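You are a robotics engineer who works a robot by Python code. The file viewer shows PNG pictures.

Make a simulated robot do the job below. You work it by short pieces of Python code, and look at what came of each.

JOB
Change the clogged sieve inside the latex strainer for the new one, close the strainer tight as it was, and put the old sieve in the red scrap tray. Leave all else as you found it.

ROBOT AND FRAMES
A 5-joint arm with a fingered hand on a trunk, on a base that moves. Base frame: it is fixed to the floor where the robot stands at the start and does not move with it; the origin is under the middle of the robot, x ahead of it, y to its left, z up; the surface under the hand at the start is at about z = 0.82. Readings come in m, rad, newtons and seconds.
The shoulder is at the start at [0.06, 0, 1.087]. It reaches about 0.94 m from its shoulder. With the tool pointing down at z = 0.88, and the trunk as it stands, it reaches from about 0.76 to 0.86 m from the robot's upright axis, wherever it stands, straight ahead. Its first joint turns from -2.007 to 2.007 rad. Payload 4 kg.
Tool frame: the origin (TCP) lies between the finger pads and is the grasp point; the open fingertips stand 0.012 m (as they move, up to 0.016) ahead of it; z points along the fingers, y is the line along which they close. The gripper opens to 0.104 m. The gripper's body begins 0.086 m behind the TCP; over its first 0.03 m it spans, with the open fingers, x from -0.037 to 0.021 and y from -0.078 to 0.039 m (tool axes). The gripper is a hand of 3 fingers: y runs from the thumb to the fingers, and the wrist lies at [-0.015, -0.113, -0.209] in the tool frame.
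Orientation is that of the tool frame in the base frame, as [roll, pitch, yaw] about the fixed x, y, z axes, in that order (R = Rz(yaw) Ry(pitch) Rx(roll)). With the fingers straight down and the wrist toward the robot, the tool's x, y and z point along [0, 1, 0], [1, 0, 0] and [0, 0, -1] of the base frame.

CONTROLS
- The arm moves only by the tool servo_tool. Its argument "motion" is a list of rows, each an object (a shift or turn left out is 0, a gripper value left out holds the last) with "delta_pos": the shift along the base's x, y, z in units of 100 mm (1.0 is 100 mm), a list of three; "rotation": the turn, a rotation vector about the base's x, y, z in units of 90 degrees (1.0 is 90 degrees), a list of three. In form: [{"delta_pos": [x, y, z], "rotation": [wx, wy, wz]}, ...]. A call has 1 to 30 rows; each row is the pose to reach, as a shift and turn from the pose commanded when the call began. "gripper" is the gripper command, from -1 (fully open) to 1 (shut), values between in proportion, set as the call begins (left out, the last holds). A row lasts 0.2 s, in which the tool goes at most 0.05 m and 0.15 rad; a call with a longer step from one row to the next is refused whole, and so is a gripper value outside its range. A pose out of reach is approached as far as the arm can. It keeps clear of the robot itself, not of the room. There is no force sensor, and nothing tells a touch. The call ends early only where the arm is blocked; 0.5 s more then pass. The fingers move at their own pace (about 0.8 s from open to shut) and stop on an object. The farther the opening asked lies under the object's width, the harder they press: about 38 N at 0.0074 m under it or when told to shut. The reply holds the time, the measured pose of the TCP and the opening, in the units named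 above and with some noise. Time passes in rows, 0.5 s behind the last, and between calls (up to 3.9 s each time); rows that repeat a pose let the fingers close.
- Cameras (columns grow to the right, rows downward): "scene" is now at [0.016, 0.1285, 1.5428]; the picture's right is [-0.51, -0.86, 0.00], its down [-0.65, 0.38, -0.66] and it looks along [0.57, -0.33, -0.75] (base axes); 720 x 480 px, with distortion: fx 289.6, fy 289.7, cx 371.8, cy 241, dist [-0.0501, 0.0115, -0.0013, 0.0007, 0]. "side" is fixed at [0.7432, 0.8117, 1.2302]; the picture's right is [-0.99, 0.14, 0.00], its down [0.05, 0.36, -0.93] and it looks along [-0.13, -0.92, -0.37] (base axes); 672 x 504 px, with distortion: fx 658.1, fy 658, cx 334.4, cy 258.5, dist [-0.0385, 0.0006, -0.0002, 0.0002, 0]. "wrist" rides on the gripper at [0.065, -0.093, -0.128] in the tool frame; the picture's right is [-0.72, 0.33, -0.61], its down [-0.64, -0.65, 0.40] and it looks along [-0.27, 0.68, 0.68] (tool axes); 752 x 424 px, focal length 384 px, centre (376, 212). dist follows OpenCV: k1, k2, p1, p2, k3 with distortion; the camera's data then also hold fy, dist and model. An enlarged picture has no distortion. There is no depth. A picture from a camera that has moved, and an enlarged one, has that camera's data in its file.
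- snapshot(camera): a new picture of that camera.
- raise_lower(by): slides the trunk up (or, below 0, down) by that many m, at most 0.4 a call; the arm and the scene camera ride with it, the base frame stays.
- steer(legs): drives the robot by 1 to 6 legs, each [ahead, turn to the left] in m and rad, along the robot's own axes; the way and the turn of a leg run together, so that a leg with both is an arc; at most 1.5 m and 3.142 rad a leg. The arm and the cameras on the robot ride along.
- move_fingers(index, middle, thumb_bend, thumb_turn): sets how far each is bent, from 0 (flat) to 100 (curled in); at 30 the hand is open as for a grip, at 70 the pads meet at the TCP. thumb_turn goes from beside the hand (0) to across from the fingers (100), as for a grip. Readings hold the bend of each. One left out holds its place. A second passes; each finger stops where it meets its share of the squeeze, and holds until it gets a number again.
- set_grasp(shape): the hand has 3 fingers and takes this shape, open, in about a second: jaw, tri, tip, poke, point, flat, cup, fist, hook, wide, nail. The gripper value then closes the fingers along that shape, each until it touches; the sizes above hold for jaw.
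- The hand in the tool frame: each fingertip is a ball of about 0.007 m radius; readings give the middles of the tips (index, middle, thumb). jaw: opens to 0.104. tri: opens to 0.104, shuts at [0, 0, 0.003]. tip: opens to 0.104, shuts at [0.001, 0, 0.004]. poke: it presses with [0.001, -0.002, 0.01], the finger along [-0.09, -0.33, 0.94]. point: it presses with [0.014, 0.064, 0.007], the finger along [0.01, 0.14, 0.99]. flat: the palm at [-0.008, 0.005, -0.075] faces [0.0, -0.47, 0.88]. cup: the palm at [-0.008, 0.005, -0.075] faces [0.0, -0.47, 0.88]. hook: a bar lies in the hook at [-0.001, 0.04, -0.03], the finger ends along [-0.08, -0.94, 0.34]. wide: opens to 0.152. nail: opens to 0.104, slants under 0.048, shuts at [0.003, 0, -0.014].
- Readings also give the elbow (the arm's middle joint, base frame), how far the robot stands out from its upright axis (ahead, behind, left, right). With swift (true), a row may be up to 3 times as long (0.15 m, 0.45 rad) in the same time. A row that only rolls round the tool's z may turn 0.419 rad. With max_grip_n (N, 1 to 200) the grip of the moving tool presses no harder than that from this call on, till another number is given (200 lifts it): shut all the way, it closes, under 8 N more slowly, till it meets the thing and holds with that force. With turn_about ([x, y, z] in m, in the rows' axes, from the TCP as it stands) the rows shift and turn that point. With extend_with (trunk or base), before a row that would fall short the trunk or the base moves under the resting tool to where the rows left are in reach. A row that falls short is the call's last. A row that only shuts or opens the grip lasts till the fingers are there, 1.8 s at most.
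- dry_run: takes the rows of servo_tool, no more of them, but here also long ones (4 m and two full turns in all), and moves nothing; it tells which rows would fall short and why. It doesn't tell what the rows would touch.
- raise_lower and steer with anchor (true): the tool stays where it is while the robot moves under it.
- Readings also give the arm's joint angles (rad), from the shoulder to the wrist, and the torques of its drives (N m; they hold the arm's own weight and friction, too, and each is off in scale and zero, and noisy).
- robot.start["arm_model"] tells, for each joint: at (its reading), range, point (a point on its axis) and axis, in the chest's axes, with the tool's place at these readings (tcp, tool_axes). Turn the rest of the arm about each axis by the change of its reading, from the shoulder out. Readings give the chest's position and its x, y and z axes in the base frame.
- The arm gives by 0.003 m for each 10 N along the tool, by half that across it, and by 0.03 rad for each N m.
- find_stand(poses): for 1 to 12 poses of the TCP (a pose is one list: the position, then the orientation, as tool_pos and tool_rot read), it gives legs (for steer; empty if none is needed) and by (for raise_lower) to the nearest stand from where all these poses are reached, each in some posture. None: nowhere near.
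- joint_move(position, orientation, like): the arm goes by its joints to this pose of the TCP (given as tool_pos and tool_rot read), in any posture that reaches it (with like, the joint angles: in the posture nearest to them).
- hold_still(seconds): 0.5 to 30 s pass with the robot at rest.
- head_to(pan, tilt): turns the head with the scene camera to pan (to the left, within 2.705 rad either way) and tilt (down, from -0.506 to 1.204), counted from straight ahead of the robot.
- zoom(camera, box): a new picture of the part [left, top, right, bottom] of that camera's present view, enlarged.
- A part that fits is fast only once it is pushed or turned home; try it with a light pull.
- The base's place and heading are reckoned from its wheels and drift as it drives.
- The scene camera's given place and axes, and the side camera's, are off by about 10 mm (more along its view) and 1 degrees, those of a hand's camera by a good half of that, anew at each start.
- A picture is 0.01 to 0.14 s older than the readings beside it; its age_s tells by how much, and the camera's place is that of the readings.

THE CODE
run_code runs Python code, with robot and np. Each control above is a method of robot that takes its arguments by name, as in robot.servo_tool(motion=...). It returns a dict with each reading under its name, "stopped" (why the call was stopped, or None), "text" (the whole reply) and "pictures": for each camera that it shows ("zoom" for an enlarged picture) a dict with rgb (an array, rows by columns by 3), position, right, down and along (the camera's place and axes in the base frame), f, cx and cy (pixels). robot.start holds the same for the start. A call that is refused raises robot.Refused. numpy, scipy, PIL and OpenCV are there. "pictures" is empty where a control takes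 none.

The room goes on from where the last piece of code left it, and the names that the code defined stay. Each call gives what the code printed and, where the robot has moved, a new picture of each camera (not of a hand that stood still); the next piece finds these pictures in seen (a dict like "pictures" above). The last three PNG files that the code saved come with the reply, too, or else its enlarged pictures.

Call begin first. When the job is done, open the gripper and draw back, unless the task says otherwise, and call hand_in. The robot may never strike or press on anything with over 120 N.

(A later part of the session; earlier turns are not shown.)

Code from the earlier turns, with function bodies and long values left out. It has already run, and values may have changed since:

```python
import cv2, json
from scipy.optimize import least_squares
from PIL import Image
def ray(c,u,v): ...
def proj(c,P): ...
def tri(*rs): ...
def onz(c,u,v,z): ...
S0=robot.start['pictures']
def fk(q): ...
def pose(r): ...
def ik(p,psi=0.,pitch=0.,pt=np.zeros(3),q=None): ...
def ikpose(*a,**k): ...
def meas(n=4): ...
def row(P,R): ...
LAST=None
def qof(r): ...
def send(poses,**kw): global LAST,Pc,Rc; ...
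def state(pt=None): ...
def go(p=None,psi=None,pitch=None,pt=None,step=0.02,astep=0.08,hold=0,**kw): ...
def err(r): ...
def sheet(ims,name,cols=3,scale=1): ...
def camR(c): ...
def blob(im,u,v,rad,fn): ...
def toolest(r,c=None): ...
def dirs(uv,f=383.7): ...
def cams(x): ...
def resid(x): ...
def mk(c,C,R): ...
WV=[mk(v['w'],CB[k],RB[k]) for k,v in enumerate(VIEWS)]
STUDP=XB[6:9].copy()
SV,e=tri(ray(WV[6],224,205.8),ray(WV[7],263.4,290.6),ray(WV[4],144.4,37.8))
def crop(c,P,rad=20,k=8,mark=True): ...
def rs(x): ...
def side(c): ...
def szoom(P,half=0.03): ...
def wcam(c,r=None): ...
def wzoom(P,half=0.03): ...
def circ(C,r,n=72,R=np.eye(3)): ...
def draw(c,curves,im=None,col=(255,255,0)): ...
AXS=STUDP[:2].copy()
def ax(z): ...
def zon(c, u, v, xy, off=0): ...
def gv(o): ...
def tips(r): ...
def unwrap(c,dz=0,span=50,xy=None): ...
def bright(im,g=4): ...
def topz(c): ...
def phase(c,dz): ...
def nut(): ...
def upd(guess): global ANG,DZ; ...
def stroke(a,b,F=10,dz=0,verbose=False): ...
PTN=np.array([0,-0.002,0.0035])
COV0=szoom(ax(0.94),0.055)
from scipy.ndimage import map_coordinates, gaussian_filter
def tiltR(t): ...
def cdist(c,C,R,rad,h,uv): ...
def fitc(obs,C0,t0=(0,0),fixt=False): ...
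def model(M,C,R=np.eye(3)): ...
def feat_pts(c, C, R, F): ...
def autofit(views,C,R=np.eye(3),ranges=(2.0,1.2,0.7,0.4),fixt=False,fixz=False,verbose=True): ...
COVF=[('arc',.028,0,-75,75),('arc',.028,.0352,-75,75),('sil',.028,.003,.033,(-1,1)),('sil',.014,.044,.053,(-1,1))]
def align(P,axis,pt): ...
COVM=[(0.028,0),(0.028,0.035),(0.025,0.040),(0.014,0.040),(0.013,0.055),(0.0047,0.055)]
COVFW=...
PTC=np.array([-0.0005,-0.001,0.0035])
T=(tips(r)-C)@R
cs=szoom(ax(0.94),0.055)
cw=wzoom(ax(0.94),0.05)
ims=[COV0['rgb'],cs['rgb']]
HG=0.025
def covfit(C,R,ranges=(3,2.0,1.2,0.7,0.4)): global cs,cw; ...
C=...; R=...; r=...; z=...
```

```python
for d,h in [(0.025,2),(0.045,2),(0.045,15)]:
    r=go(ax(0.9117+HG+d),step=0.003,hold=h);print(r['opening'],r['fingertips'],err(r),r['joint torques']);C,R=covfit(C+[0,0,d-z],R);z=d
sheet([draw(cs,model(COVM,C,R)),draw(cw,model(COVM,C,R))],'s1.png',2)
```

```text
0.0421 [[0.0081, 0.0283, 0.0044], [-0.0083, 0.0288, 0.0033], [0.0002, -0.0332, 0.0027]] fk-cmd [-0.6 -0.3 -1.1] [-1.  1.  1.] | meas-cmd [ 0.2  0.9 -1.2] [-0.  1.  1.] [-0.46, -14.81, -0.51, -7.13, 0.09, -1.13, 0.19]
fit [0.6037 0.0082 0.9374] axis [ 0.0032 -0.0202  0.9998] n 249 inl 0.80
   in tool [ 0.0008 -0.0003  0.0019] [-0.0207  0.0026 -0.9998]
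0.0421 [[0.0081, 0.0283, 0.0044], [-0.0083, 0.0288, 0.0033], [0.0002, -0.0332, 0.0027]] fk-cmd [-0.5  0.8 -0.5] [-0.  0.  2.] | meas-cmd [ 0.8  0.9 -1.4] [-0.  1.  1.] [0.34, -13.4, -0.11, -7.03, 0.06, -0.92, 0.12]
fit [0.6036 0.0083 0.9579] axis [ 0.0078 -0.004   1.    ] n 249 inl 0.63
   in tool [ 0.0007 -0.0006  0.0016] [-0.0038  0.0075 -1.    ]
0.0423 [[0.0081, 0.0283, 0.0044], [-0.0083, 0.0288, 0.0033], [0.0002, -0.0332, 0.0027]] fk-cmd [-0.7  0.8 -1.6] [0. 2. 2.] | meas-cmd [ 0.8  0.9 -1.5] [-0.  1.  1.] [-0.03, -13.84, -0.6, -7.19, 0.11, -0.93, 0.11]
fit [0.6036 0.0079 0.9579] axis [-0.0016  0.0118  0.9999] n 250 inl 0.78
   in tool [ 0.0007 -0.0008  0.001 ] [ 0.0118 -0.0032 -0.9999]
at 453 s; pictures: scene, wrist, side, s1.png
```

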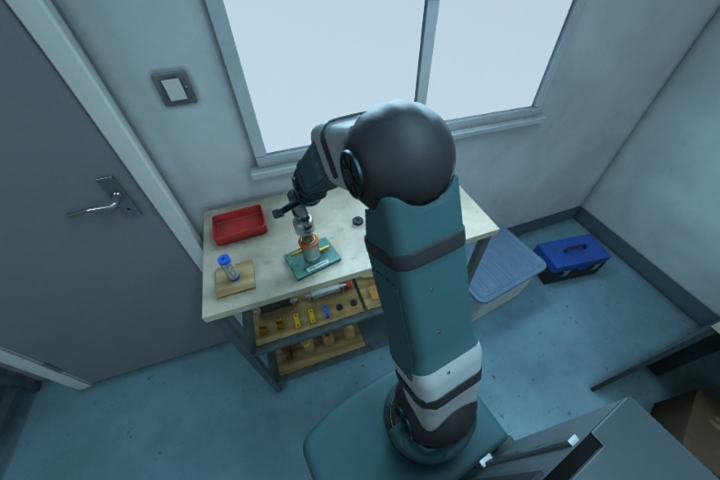

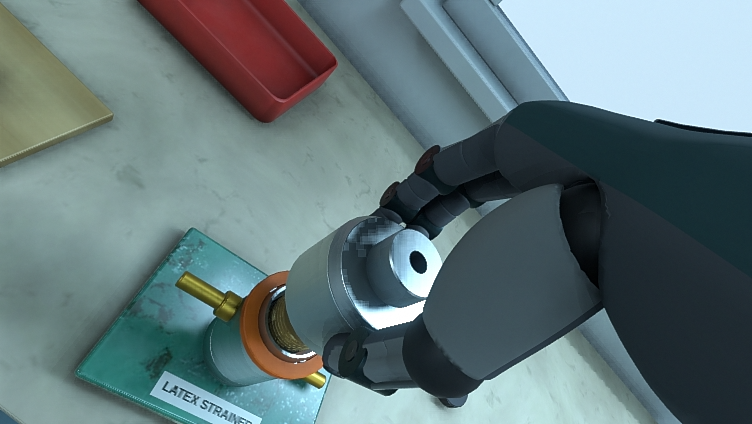

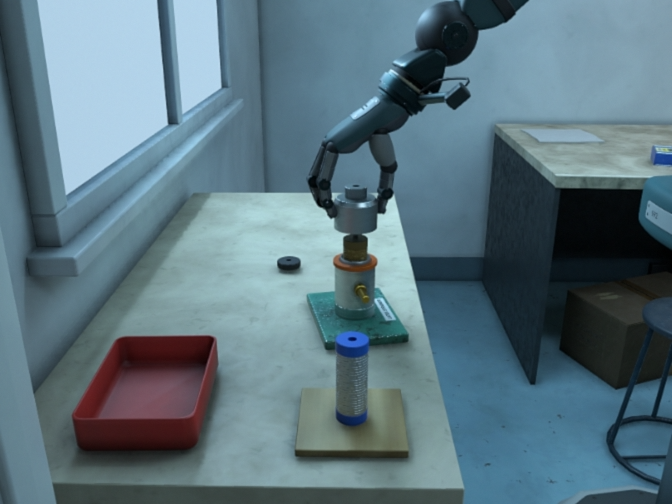

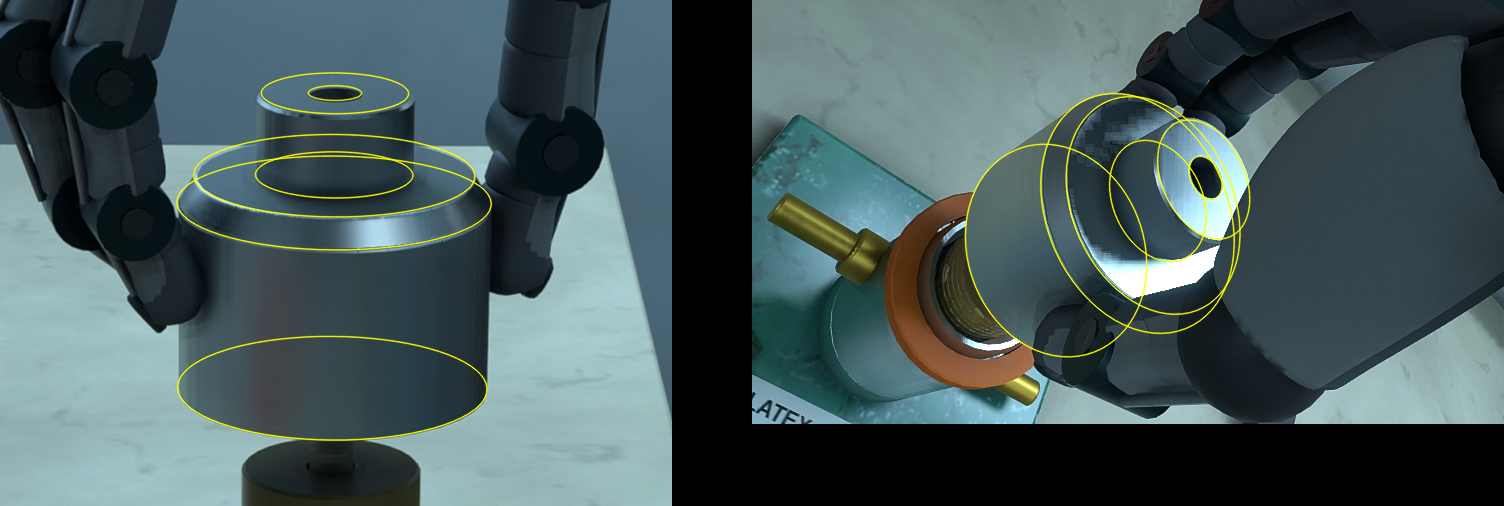

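```python
CP=np.array([0.635,-0.28])
r=go(ax(1.04),step=0.008)
r=go(np.r_[CP,1.04],step=0.02)
r=go(np.r_[CP,0.865],step=0.02,hold=2);print(r['opening'],r['fingertips'],err(r),r['joint torques'])
C,R=covfit(np.r_[CP,0.865-0.0235],np.eye(3))
for z in [0.852,0.848,0.846,0.8445,0.843]:
    r=go(np.r_[CP,z],step=0.004,hold=1);print(z,r['opening'],err(r),r['joint torques'])
    if r['joint torques'][3]>-4.9: break
sheet([draw(cs,model(COVM,C,R)),szoom(np.r_[CP,0.845],0.045)['rgb']],'s1.png',2)
```

```text
0.042 [[0.0087, 0.0285, 0.0035], [-0.0091, 0.0281, 0.0041], [0.0002, -0.0332, 0.0027]] fk-cmd [ 0.9 -0.6 -0.8] [-1.  2.  2.] | meas-cmd [ 1.5 -1.7 -1.2] [-0.  2.  1.] [0.14, -19.63, -0.35, -6.59, 0.08, -0.98, 0.14]
fit [ 0.638  -0.2811  0.8388] axis [ 0.0061 -0.008   0.9999] n 249 inl 0.63
   in tool [0.0003 0.0008 0.004 ] [-0.0057  0.0076 -1.    ]
0.852 0.0417 fk-cmd [0.7 0.2 0.7] [-1.  1.  3.] | meas-cmd [ 0.9  0.3 -0.3] [-0.  2.  3.] [0.23, -19.52, -0.49, -6.12, 0.06, -1.01, 0.16]
0.848 0.0417 fk-cmd [-0.3  0.8 -1. ] [-1.  2.  3.] | meas-cmd [-0.8  0.5 -1.7] [-0.  2.  3.] [0.14, -19.89, -0.58, -6.37, 0.15, -1.02, 0.19]
0.846 0.0416 fk-cmd [-0.2  0.7 -0.7] [-0.  3.  3.] | meas-cmd [ 0.8  0.4 -2.2] [-0.  2.  3.] [-0.23, -19.38, -0.68, -6.37, 0.1, -1.0, 0.15]
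0.8445 0.0416 fk-cmd [-0.   0.6  0.4] [-1.  2.  3.] | meas-cmd [ 1.   0.3 -1.2] [-0.  2.  3.] [0.41, -18.69, -0.2, -6.69, 0.09, -0.93, 0.13]
0.843 0.0416 fk-cmd [-0.1  0.6  0.9] [-1.  2.  3.] | meas-cmd [ 1.2 -0.2  1. ] [-3. -0.  3.] [-0.14, -18.04, -0.24, -5.35, 0.1, -0.53, 0.11]
at 464 s; pictures: scene, wrist, side, s1.png
```

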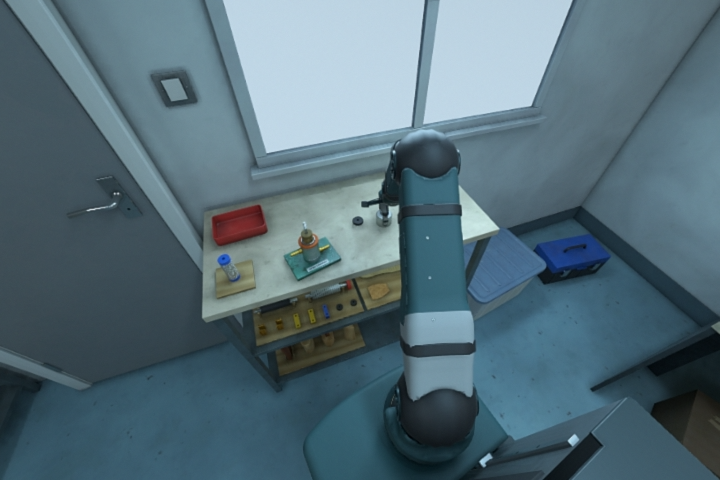

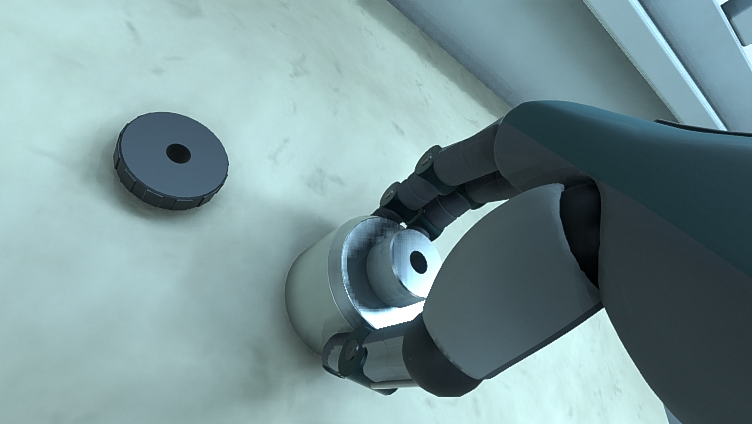

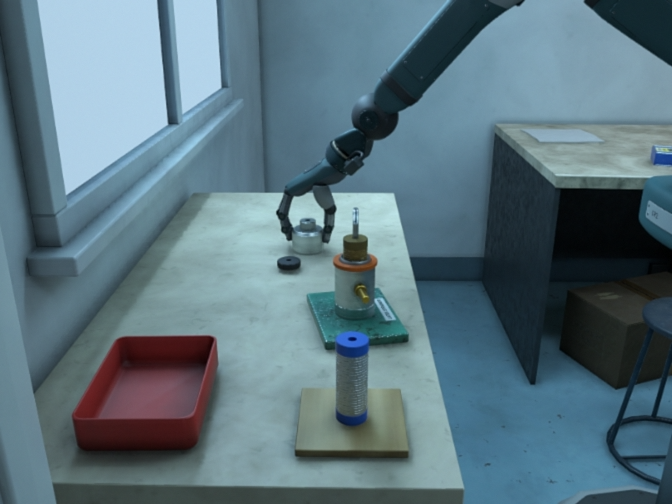

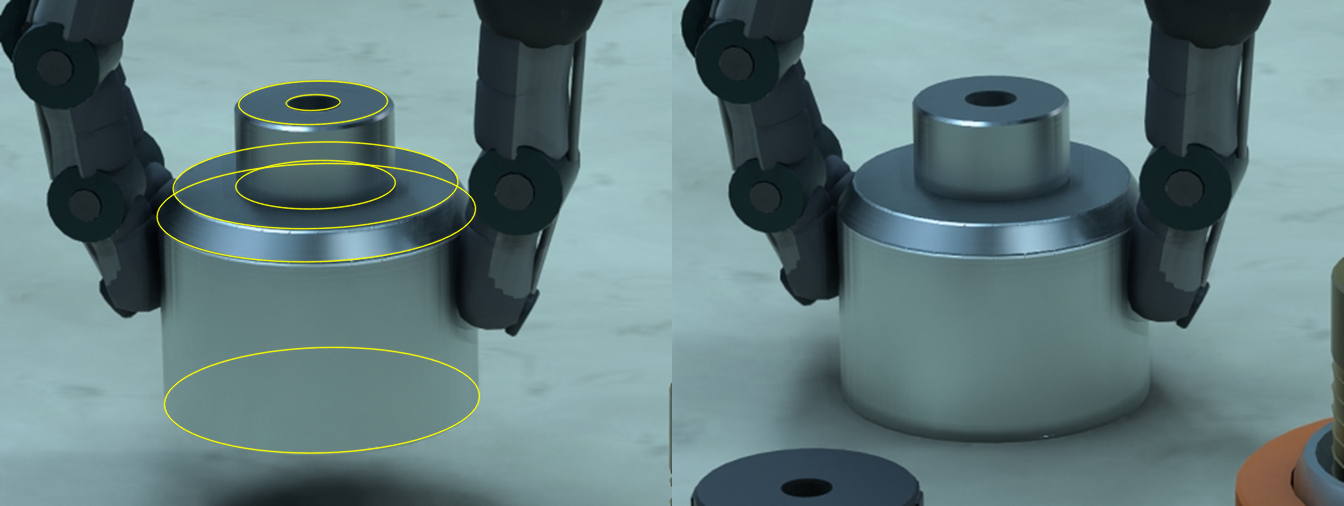

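```python
CPZ=0.8435
r=go(hold=4,gripper=gv(0.078));print(r['fingertips'],r['joint torques'])
r=go(np.r_[CP,0.90],step=0.01,hold=1)
COVTw=wzoom(np.r_[CP,0.85],0.05);COVTs=szoom(np.r_[CP,0.85],0.045)
CT,RT=autofit([(COVTs,COVF),(COVTw,COVFW)],np.r_[CP,0.820]+[0.002,-0.001,0],ranges=(3,2,1.2,.7,.4))
r=go(np.r_[CP,1.03],step=0.03)
r=go(ax(1.02),step=0.03,hold=2,gripper=gv(0.05))
OS0=szoom(ax(0.942),0.048);OW0=wzoom(ax(0.94),0.05)
for n,(u,v,off) in dict().items(): pass
sheet([OS0['rgb'],OW0['rgb']],'s1.png',2)
```

```text
[[0.0092, 0.0463, 0.0041], [-0.009, 0.0464, 0.0044], [-0.0009, -0.0467, 0.003]] [0.18, -18.37, -0.59, -5.9, 0.07, -0.74, 0.15]
fit [ 0.6375 -0.2791  0.8197] axis [-0.0058 -0.0023  1.    ] n 281 inl 0.74
at 472 s; pictures: scene, wrist, side, s1.png
```

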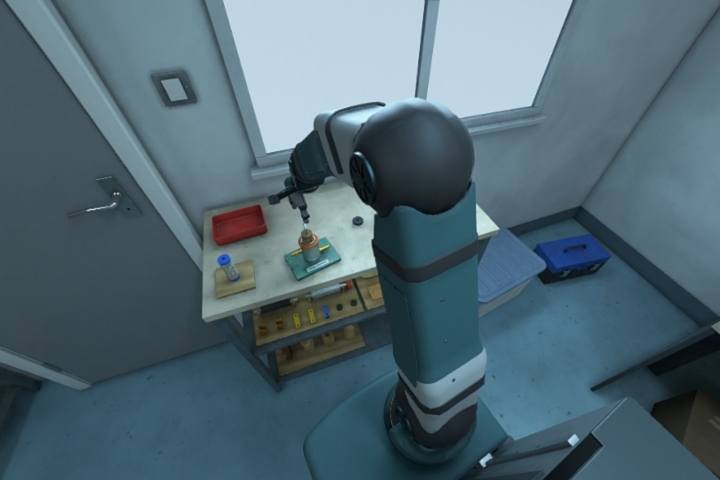

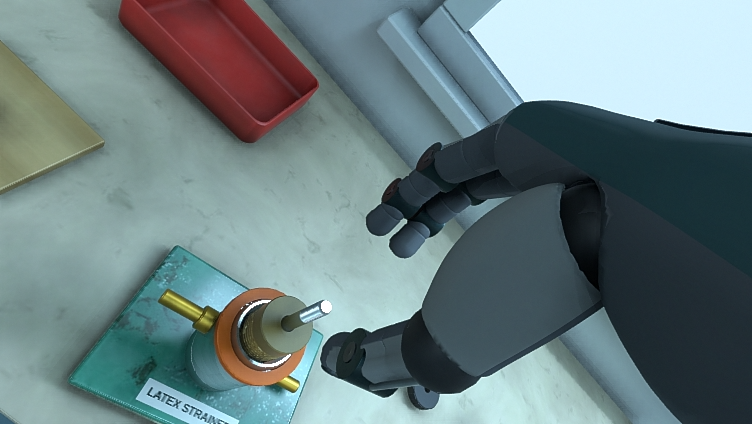

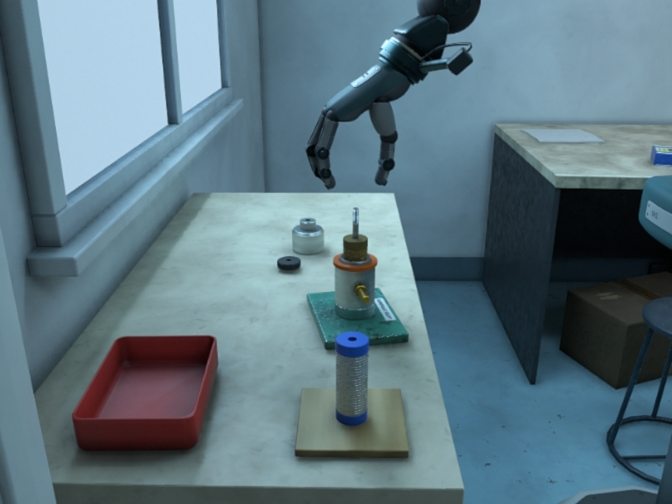

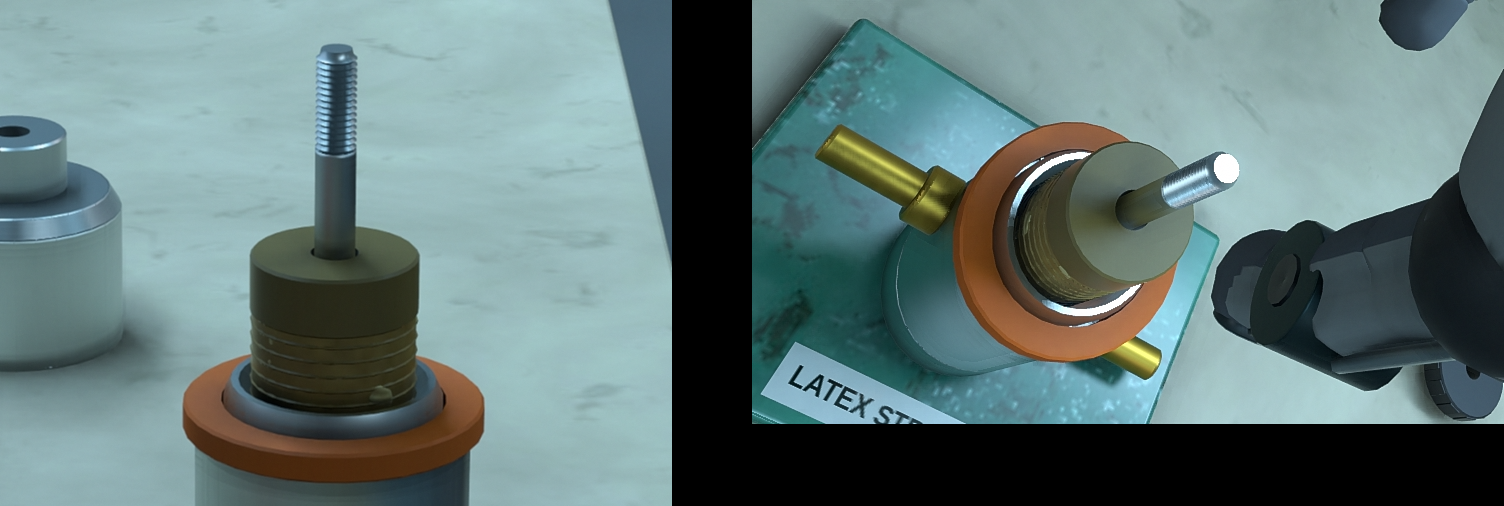

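```python
SVM=[(0.016,0),(0.0047,0),(0.016,-0.0113),(0.016,-0.0797),(0.016,-0.091)]
CO,RO=autofit([(OS0,[('arc',.0157,0,-180,175),('sil',.016,-.002,-.011,(-1,1))]),(OW0,[('arc',.0157,0,-180,175)])],ax(0.9415),fixt=True)
print(zon(OS0,334,412,AXS,0.0185),zon(OS0,334,457,AXS,0.029),zon(OS0,183,405,AXS),zon(OS0,484,405,AXS),zon(OS0,229,385,AXS),zon(OS0,440,385,AXS))
PTS_=np.array([0.0,-0.001,0.0035]);ZS=0.930
r=go(ax(ZS),pt=PTS_,step=0.012,hold=2);print(err(r))
r=go(hold=6,gripper=1,max_grip_n=20);print(r['opening'],r['fingertips'],err(r),r['joint torques'])
ims=[szoom(ax(0.94),0.06)['rgb']]
for d in [0.006,0.03]:
    r=go(ax(ZS+d),step=0.004,hold=2);print(r['opening'],r['fingertips'],err(r),r['joint torques']);ims.append(szoom(ax(0.94),0.06)['rgb'])
sheet(ims,'c1.png',3,0.8)
```

```text
fit [0.6037 0.0061 0.9418] axis [-0.  0.  1.] n 147 inl 0.65
(np.float64(0.9161314283862332), np.float64(-0.00021076412791048806)) (np.float64(0.9111991579214558), np.float64(-0.00016297822608373955)) (np.float64(0.9104132288932869), np.float64(-0.02965213818447649)) (np.float64(0.9107471216387519), np.float64(0.02895495643393104)) (np.float64(0.9144366383774573), np.float64(-0.02067010191795553)) (np.float64(0.9146715210741208), np.float64(0.02035339072716503))
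fk-cmd [-0.3 -0.4 -0.6] [-1. -1.  1.] | meas-cmd [ 0.8 -0.6 -1.4] [-2. -1.  2.]
0.0228 [[0.0085, 0.0188, 0.0037], [-0.0093, 0.0167, 0.0029], [0.0018, -0.02, 0.003]] fk-cmd [-1.4 -0.4 -1.5] [-1.  2.  1.] | meas-cmd [ 0.3 -0.4 -1.5] [-2. -1.  2.] [0.46, -14.86, -0.37, -7.59, 0.15, -1.5, 0.16]
0.0225 [[0.0083, 0.0184, 0.0023], [-0.0093, 0.0167, 0.0029], [-0.0001, -0.0214, 0.0036]] fk-cmd [-0.5 -0.4 -0.5] [-1. -1.  1.] | meas-cmd [-0.4  0.1 -1.3] [-2. -1.  2.] [0.26, -15.41, -0.49, -7.8, 0.09, -1.78, 0.21]
0.0223 [[0.0083, 0.0184, 0.0023], [-0.0093, 0.0167, 0.0029], [0.0006, -0.0197, 0.0038]] fk-cmd [-0.8 -0.4 -1.4] [-1.  0.  1.] | meas-cmd [-0.2  0.2 -2.2] [-2. -1.  2.] [0.84, -14.38, -0.4, -7.76, 0.12, -1.52, 0.11]
at 479 s; pictures: scene, wrist, side, c1.png
```

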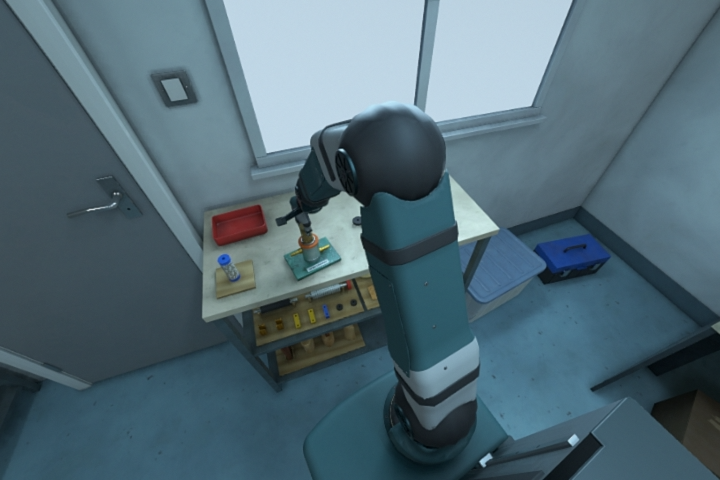

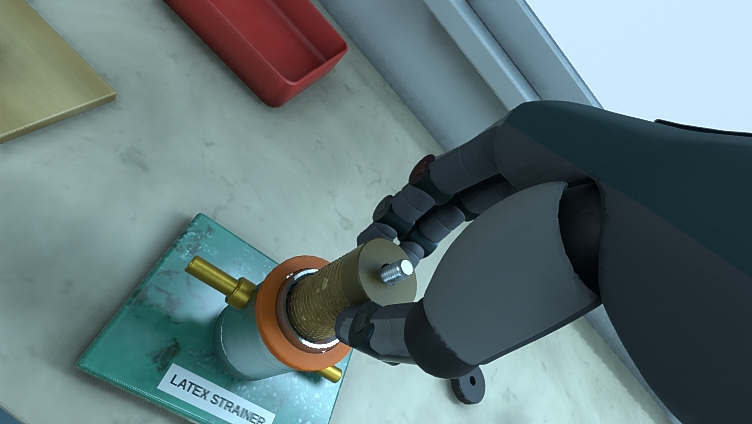

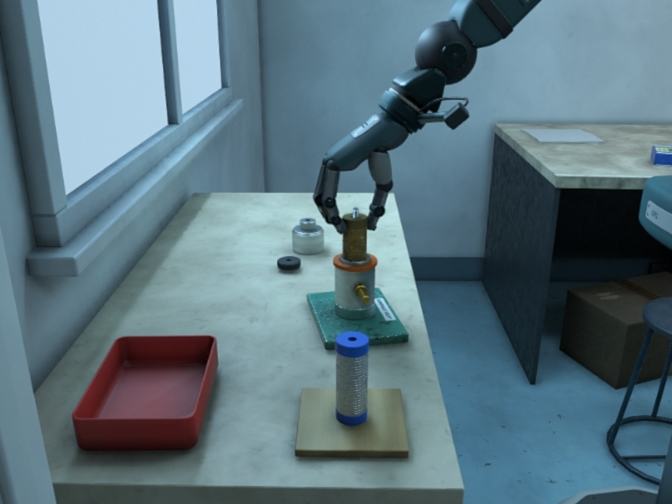

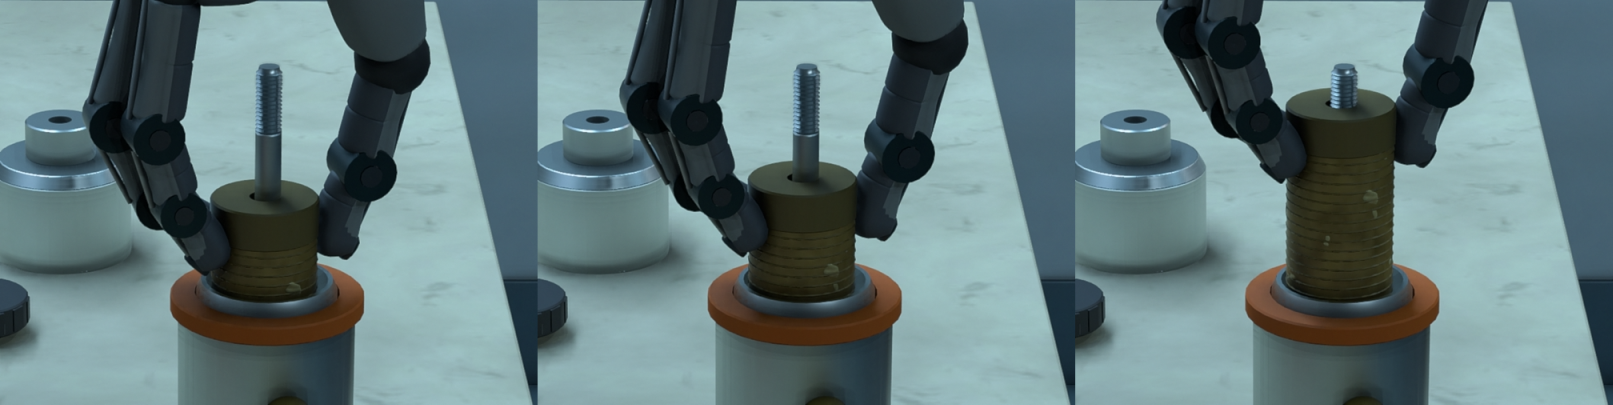

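```python
ims=[]
off=np.array([-0.002,0,0])
for d in [0.036,0.06,0.09,0.12]:
    r=go(ax(ZS+d)+off,step=0.005,hold=2);print(r['opening'],r['fingertips'],err(r),r['joint torques']);ims.append(szoom(ax(0.90+d),0.07)['rgb'])
    if abs(r['fingertips'][0][1]-r['fingertips'][1][1])>0.005 or r['opening']<0.017: break
sheet(ims,'c1.png',4,0.7)
```

```text
0.0223 [[0.0083, 0.0184, 0.0023], [-0.0088, 0.0172, 0.0034], [0.0006, -0.0197, 0.0038]] fk-cmd [ 0.7  0.2 -0.1] [-1. -4.  2.] | meas-cmd [ 0.6 -0.6 -1. ] [-0. -2.  2.] [0.3, -13.04, -0.33, -6.52, 0.1, -0.78, 0.1]
0.0223 [[0.0083, 0.0184, 0.0023], [-0.0088, 0.0172, 0.0034], [0.0006, -0.0197, 0.0038]] fk-cmd [ 0.3  0.2 -1.2] [-1. -1.  2.] | meas-cmd [ 0.7  0.2 -1.4] [-2. -2.  2.] [-0.06, -12.68, -0.49, -6.45, 0.1, -0.84, 0.13]
0.0223 [[0.0083, 0.0184, 0.0023], [-0.0088, 0.0172, 0.0034], [0.0006, -0.0197, 0.0038]] fk-cmd [ 0.1  0.2 -0.7] [-1. -2.  2.] | meas-cmd [-0.5 -0.  -1.2] [-2. -2.  2.] [0.02, -12.66, -0.31, -6.95, 0.06, -0.83, 0.14]
0.0223 [[0.0083, 0.0184, 0.0023], [-0.0088, 0.0172, 0.0034], [0.0006, -0.0197, 0.0038]] fk-cmd [-0.2  0.2 -1.1] [-1.  0.  2.] | meas-cmd [ 1.5  1.  -1.4] [-0. -2.  2.] [0.2, -11.98, -0.21, -7.28, 0.04, -0.96, 0.19]
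at 486 s; pictures: scene, wrist, side, c1.png
```

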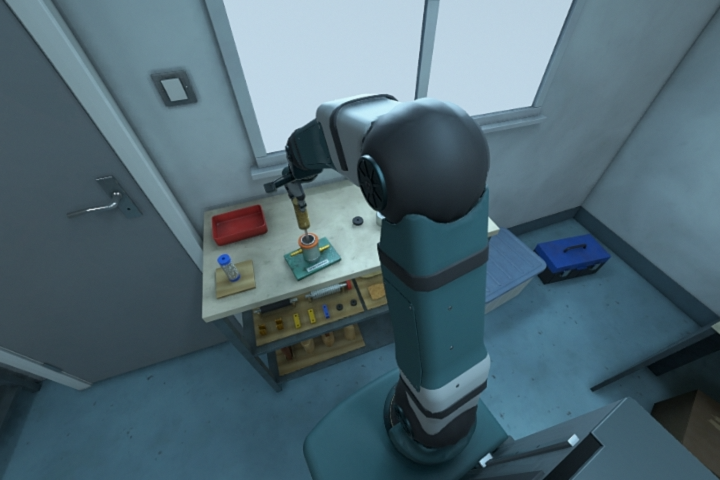

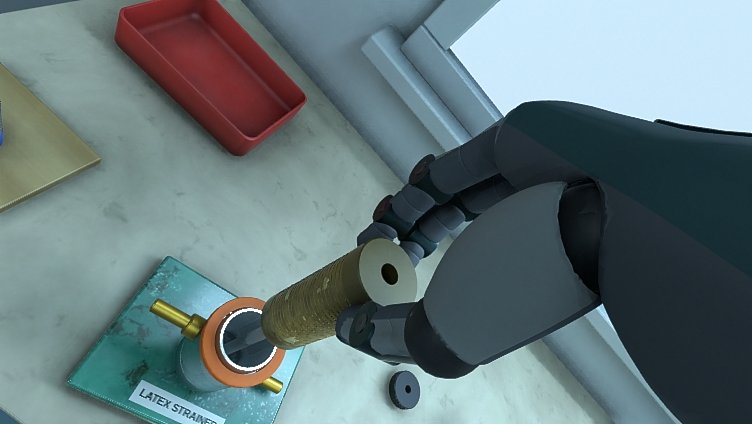

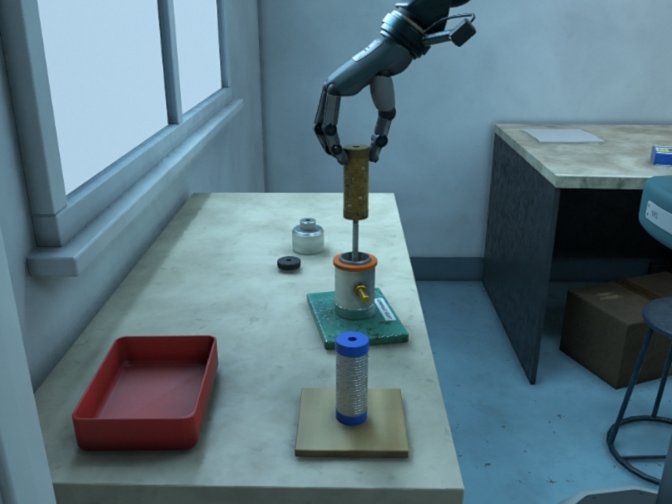

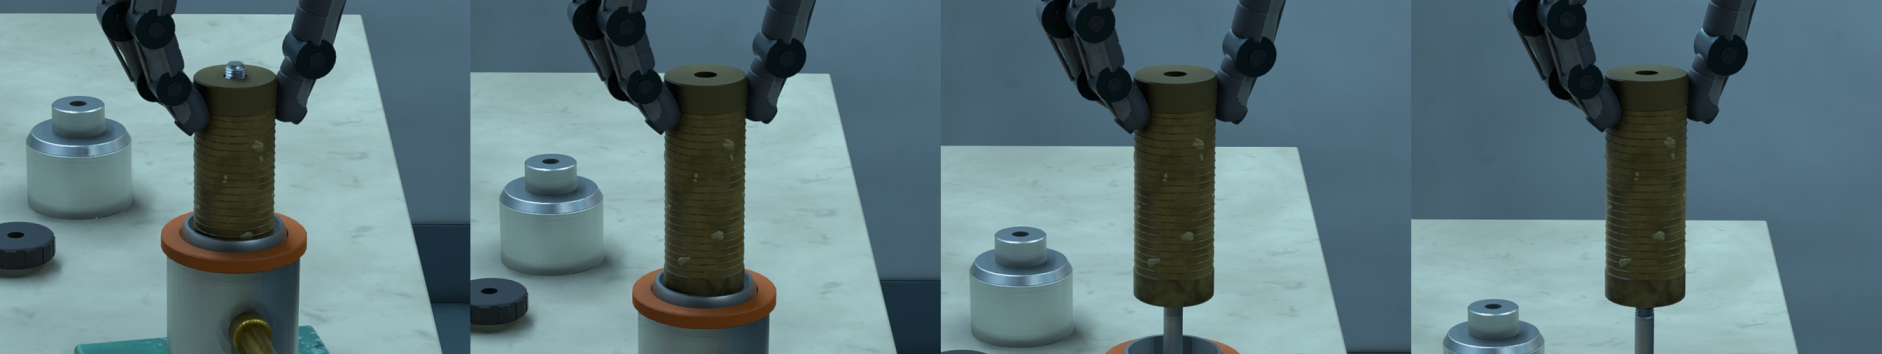

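```python
SVF=[('arc',.0157,0,-180,175),('sil',.016,-.002,-.010,(-1,1)),('sil',.016,-.025,-.078,(-1,1)),('sil',.016,-.081,-.089,(-1,1)),('arc',.0157,-.091,-75,75)]
SVFW=[('arc',.0157,0,-180,175),('arc',.0047,0,-180,175),('sil',.016,-.025,-.078,(-1,1)),('sil',.016,-.081,-.089,(-1,1)),('arc',.0157,-.091,-75,75)]
def svfit(C,R,ranges=(3,2.0,1.2,0.7,0.4)):
    global cs,cw
    cs=szoom(C+[0,0,-0.05],0.062);cw=wzoom(C+[0,0,-0.035],0.05)
    C,R=autofit([(cs,SVF),(cw,SVFW)],C,R,ranges);Pt,Rt=toolest(LAST);Bm=C-R[:,2]*0.091
    print('   top in tool',Rt.T@(C-Pt),Rt.T@R[:,2],'top-axis',(C[:2]-AXS)*1e3,'bottom-axis',(Bm[:2]-AXS)*1e3,Bm[2]);return C,R
C,R=svfit(ax(0.9418+0.12),np.eye(3))
r=go(ax(ZS+0.15)+off,step=0.005,hold=2);print(r['opening'],r['fingertips'],err(r),r['joint torques'])
C,R=svfit(C+[0,0,0.03],R)
sheet([draw(cs,model(SVM,C,R)),draw(cw,model(SVM,C,R))],'s1.png',2)
SS=side(S0['side'])
for n,(u,v) in dict(t1=(75,417),t2=(197,418),t3=(217,337),t4=(118,338)).items(): print(n,onz(SS,u,v,0.85))
print('tray corner',tri(ray(SS,217,338),ray(WV[0],244,134)),tri(ray(SS,118,338),ray(WV[0],307,96)))
print('sill',tri(ray(SS,74,259),ray(WV[0],360,45)))
print('wall',onz(SS,35,392,0.82),onz(SS,192,193,0.82))
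Image.fromarray(cv2.resize(WV[0]['rgb'],None,fx=2,fy=2)).save('s2.png')
```

```text
fit [0.6044 0.0067 1.0623] axis [ 0.0127 -0.012   0.9998] n 358 inl 0.75
   top in tool [-0.      0.0015 -0.0098] [-0.0124  0.0135 -0.9998] top-axis [1.1555 0.5232] bottom-axis [0.0036 1.6132] 0.9712711279101331
0.0222 [[0.0083, 0.0184, 0.0023], [-0.0088, 0.0172, 0.0034], [0.0006, -0.0197, 0.0038]] fk-cmd [ 0.   0.2 -1.5] [-1.  0.  2.] | meas-cmd [-0.1  1.  -1. ] [-2. -2.  2.] [-0.27, -11.81, -0.1, -7.84, 0.13, -0.76, 0.18]
fit [0.6039 0.0067 1.0921] axis [ 0.0079 -0.0094  0.9999] n 359 inl 0.82
   top in tool [-0.      0.0017 -0.0096] [-0.0109  0.0087 -0.9999] top-axis [0.646  0.5487] bottom-axis [-0.0717  1.4067] 1.0010575854246988
t1 [0.9238 0.2262 0.85  ]
t2 [0.8031 0.2452 0.85  ]
t3 [0.7869 0.079  0.85  ]
t4 [0.9072 0.0634 0.85  ]
tray corner (array([0.7821, 0.1082, 0.8608]), [np.float64(0.004452254813222909), np.float64(0.0044522548132227575)]) (array([0.9015, 0.087 , 0.8617]), [np.float64(0.0007186486237413801), np.float64(0.0007186486237411993)])
sill (array([0.9376, 0.0768, 0.9563]), [np.float64(0.005330672681160962), np.float64(0.00533067268116105)])
wall [0.9943 0.1245 0.82  ] [ 0.8623 -0.6844  0.82  ]
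at 488 s; pictures: scene, wrist, side, s1.png, s2.png
```

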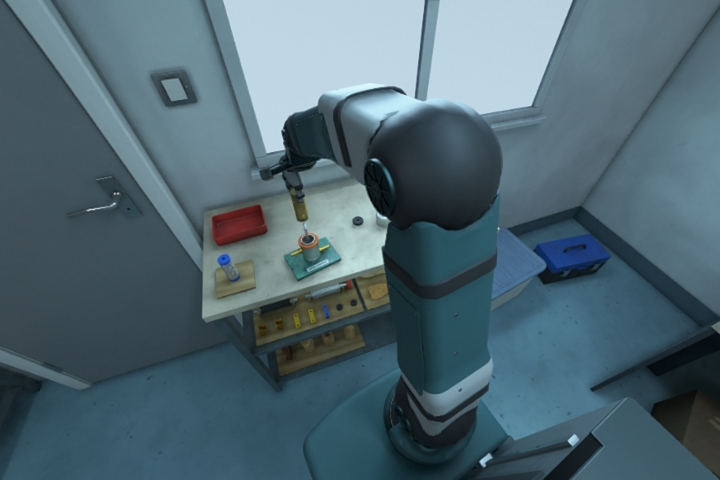

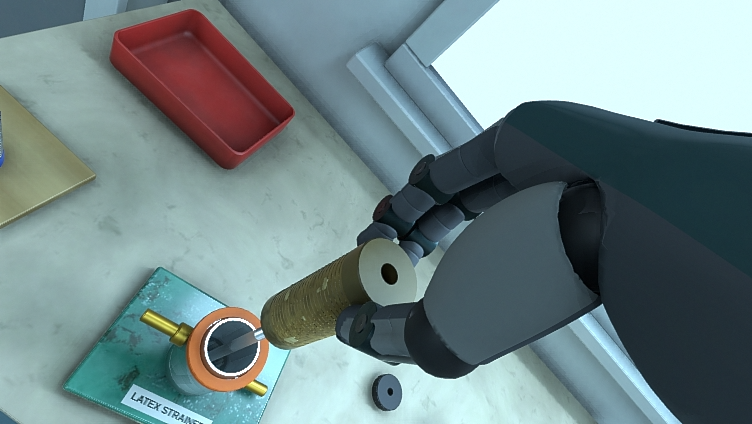

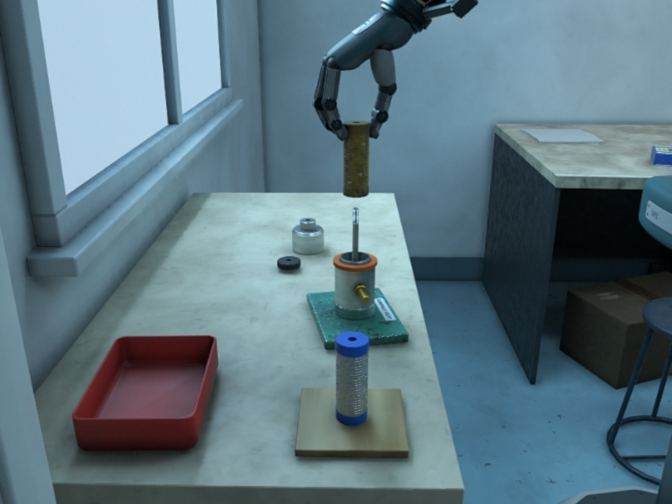

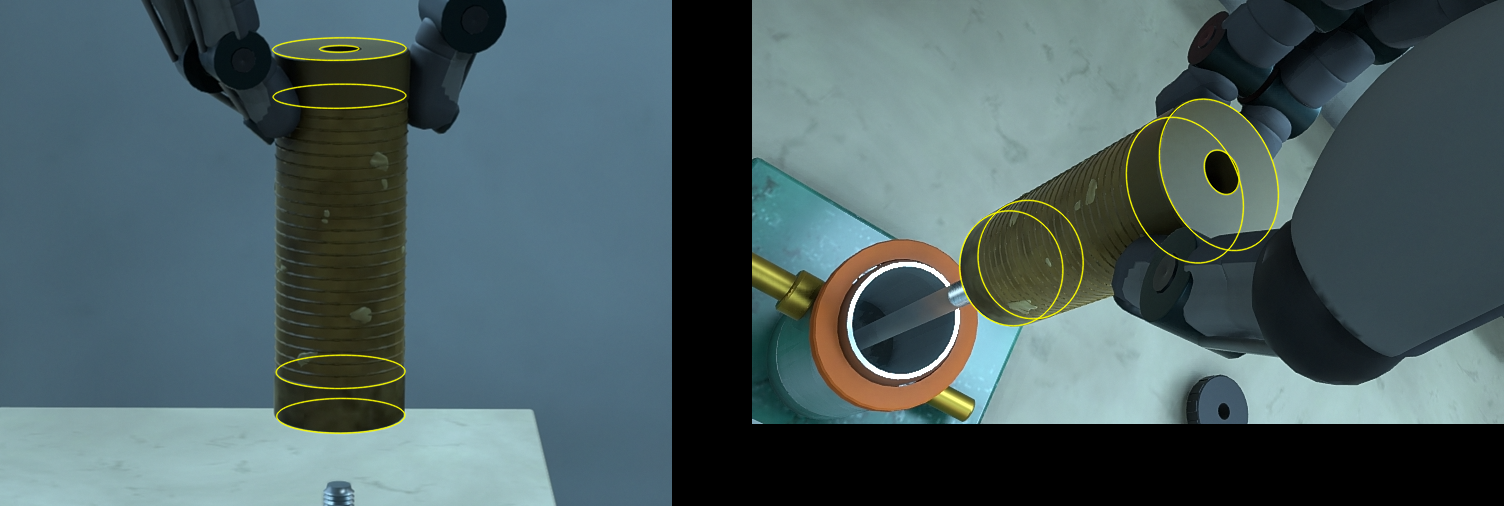

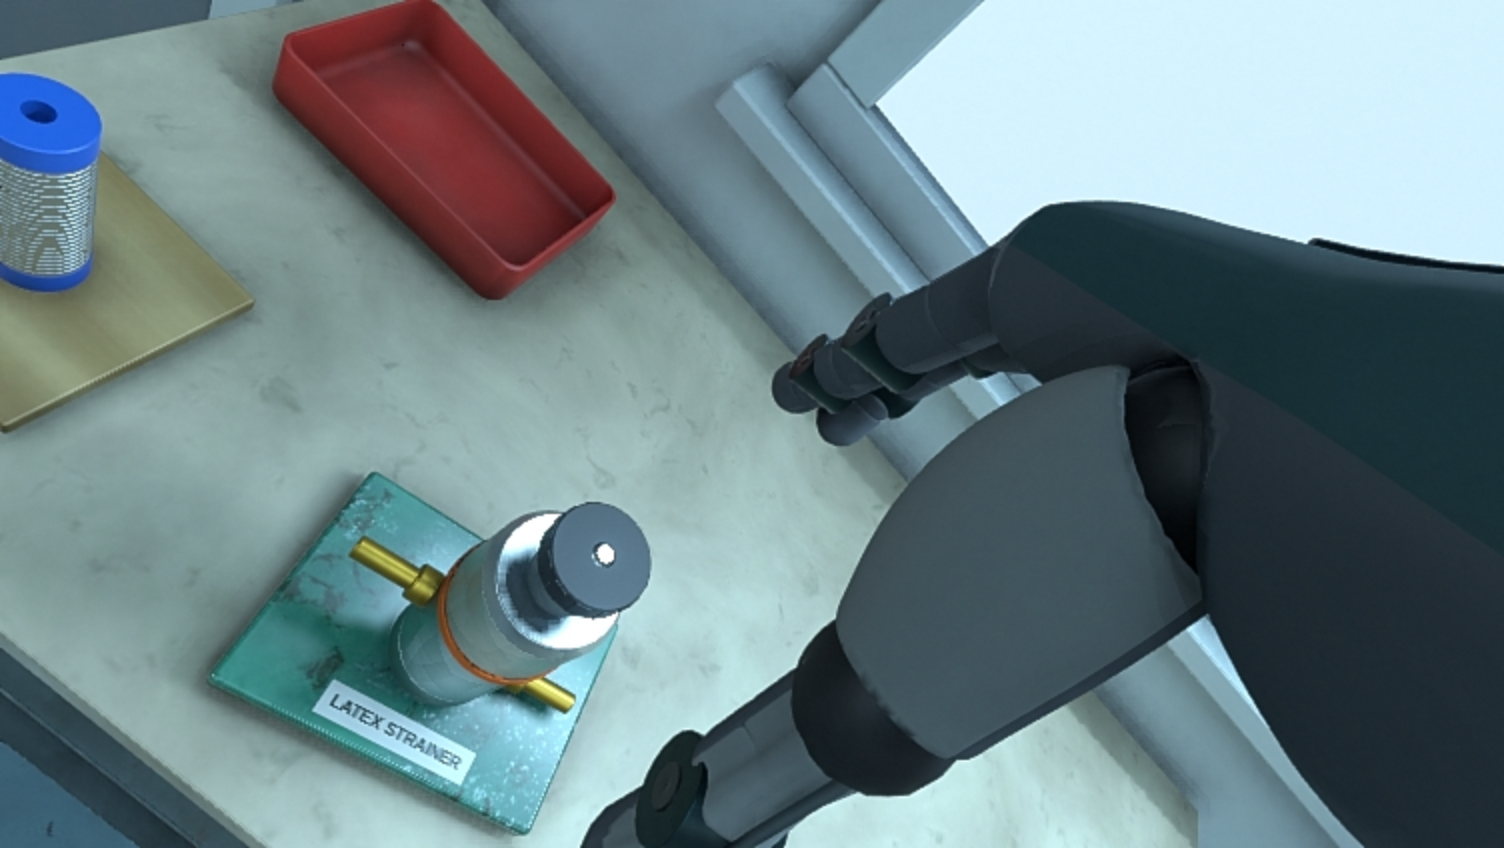

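```python
TP=np.array([0.835,0.178])
print(ik(np.r_[TP,0.97],0,0,PTS_))
r=go([0.70,0.08,1.075],step=0.02)
r=go(np.r_[TP,0.97],step=0.02,hold=1);print(r['opening'],r['fingertips'],err(r),r['joint torques'])
a=wzoom(np.r_[TP,0.86],0.09)
r=go(np.r_[TP,0.912],step=0.012,hold=2);print(r['opening'],r['fingertips'],err(r),r['joint torques']);tq=np.array(r['joint torques'])
for z in [0.907,0.904,0.902,0.900,0.898]:
    r=go(np.r_[TP,z],step=0.004,hold=1);print(z,r['opening'],err(r),r['joint torques'])
    if r['joint torques'][1]-tq[1]>1.5: break
sheet([a['rgb'],szoom(np.r_[TP,0.87],0.08)['rgb']],'s1.png',2)
```

```text
[-0.2068  1.1604  0.5322  0.8032  0.    ]
0.0222 [[0.0083, 0.0184, 0.0023], [-0.0088, 0.0172, 0.0034], [0.0006, -0.0197, 0.0038]] fk-cmd [-0.1  1.1 -0.1] [ 3. -4. -1.] | meas-cmd [ 1.1  1.3 -2. ] [ 3. -4. -4.] [0.45, -24.21, -0.5, -7.62, 0.07, -0.97, 0.15]
0.0217 [[0.0085, 0.0186, 0.0042], [-0.0101, 0.0164, 0.0035], [0.0006, -0.0197, 0.0038]] fk-cmd [ 0.2  1.1 -0.2] [ 3. -3. -1.] | meas-cmd [ 0.8  0.9 -0.4] [ 3. -4. -4.] [-0.3, -23.93, -0.25, -7.52, 0.07, -0.93, 0.1]
0.907 0.0217 fk-cmd [ 0.2  1.1 -0.3] [ 3. -4. -1.] | meas-cmd [ 0.1  0.7 -1.1] [ 3. -6. -4.] [0.25, -23.99, -0.89, -7.37, 0.13, -0.92, 0.1]
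0.904 0.0217 fk-cmd [-0.1  1.1 -0.9] [ 2. -2. -1.] | meas-cmd [0.4 0.5 0.1] [ 3. -6. -4.] [-0.24, -23.61, -0.3, -7.61, 0.16, -0.89, 0.14]
0.902 0.0216 fk-cmd [1.  1.3 1.6] [ 3. -6. -1.] | meas-cmd [1.  1.3 0.7] [ 3. -6. -4.] [0.14, -21.68, -0.67, -7.0, 0.05, -0.7, 0.14]
at 495 s; pictures: scene, wrist, side, s1.png
```

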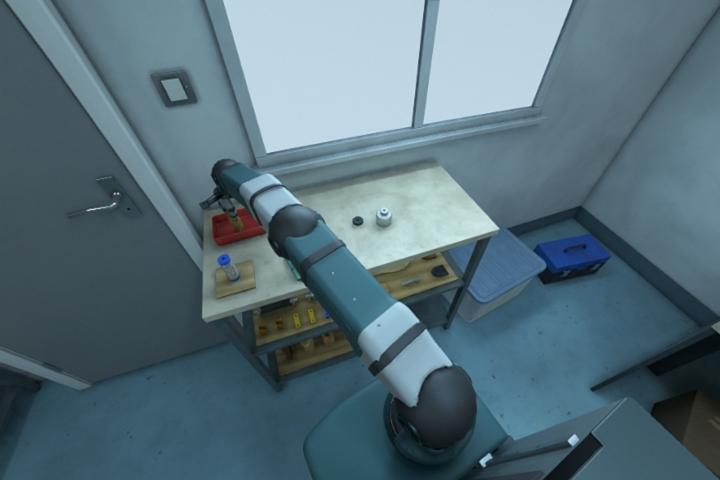

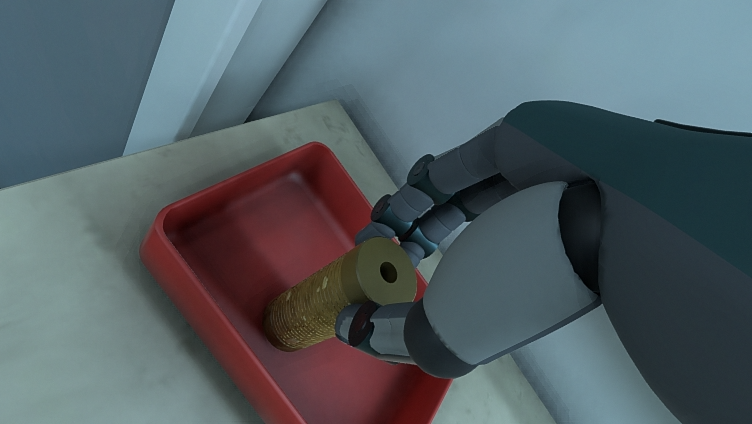

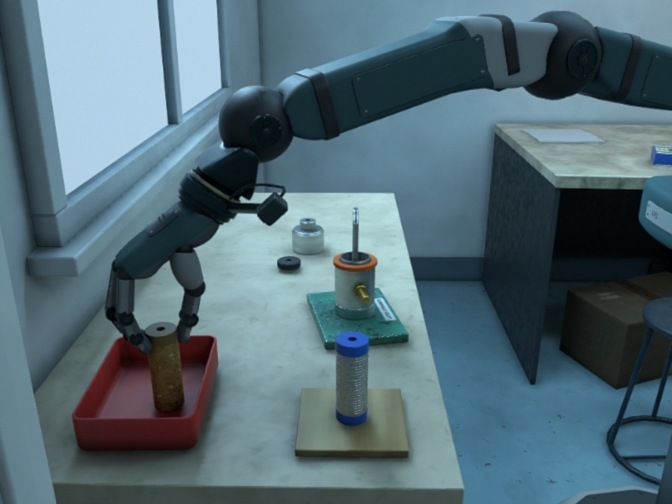

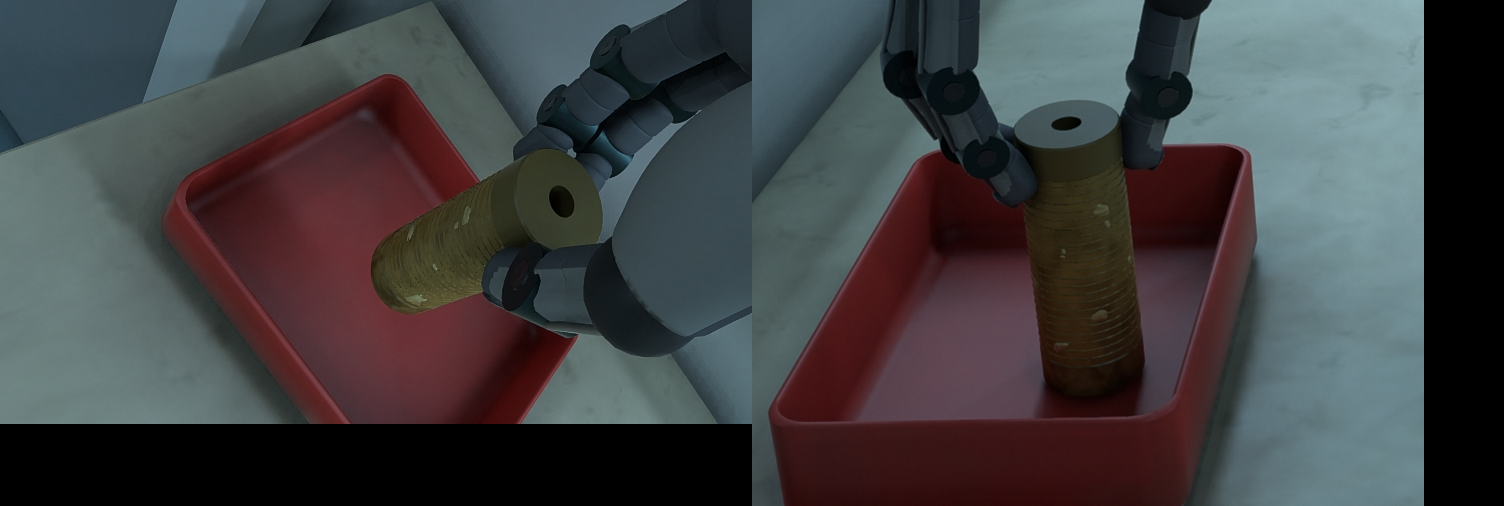

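```python
r=go(np.r_[TP,0.903],hold=1)
r=go(hold=4,gripper=gv(0.052));print(r['fingertips'],r['joint torques'])
r=go(np.r_[TP,0.96],step=0.012,hold=1)
a=szoom(np.r_[TP,0.87],0.08)
PTV=np.array([0,0.001,0.0035])
r=go(np.r_[SV[:2],0.97],pt=PTV,step=0.025)
r=go(np.r_[SV[:2],0.945],step=0.012,hold=2)
C,R=svfit(SV,np.eye(3))
sheet([a['rgb'],draw(cs,model(SVM,C,R)),draw(cw,model(SVM,C,R))],'s1.png',3,0.8)
```

```text
[[0.0076, 0.0327, 0.0041], [-0.0077, 0.0338, 0.0042], [0.0002, -0.0343, 0.0024]] [-0.01, -23.15, -0.08, -7.34, 0.05, -0.71, 0.18]
fit [0.647  0.239  0.9219] axis [-0.0046 -0.004   1.    ] n 372 inl 0.73
   top in tool [-0.0004  0.0011  0.0265] [-0.0026 -0.0035 -1.    ] top-axis [ 43.7494 232.878 ] bottom-axis [ 44.1642 233.2445] 0.8309091359112898
at 502 s; pictures: scene, wrist, side, s1.png
```

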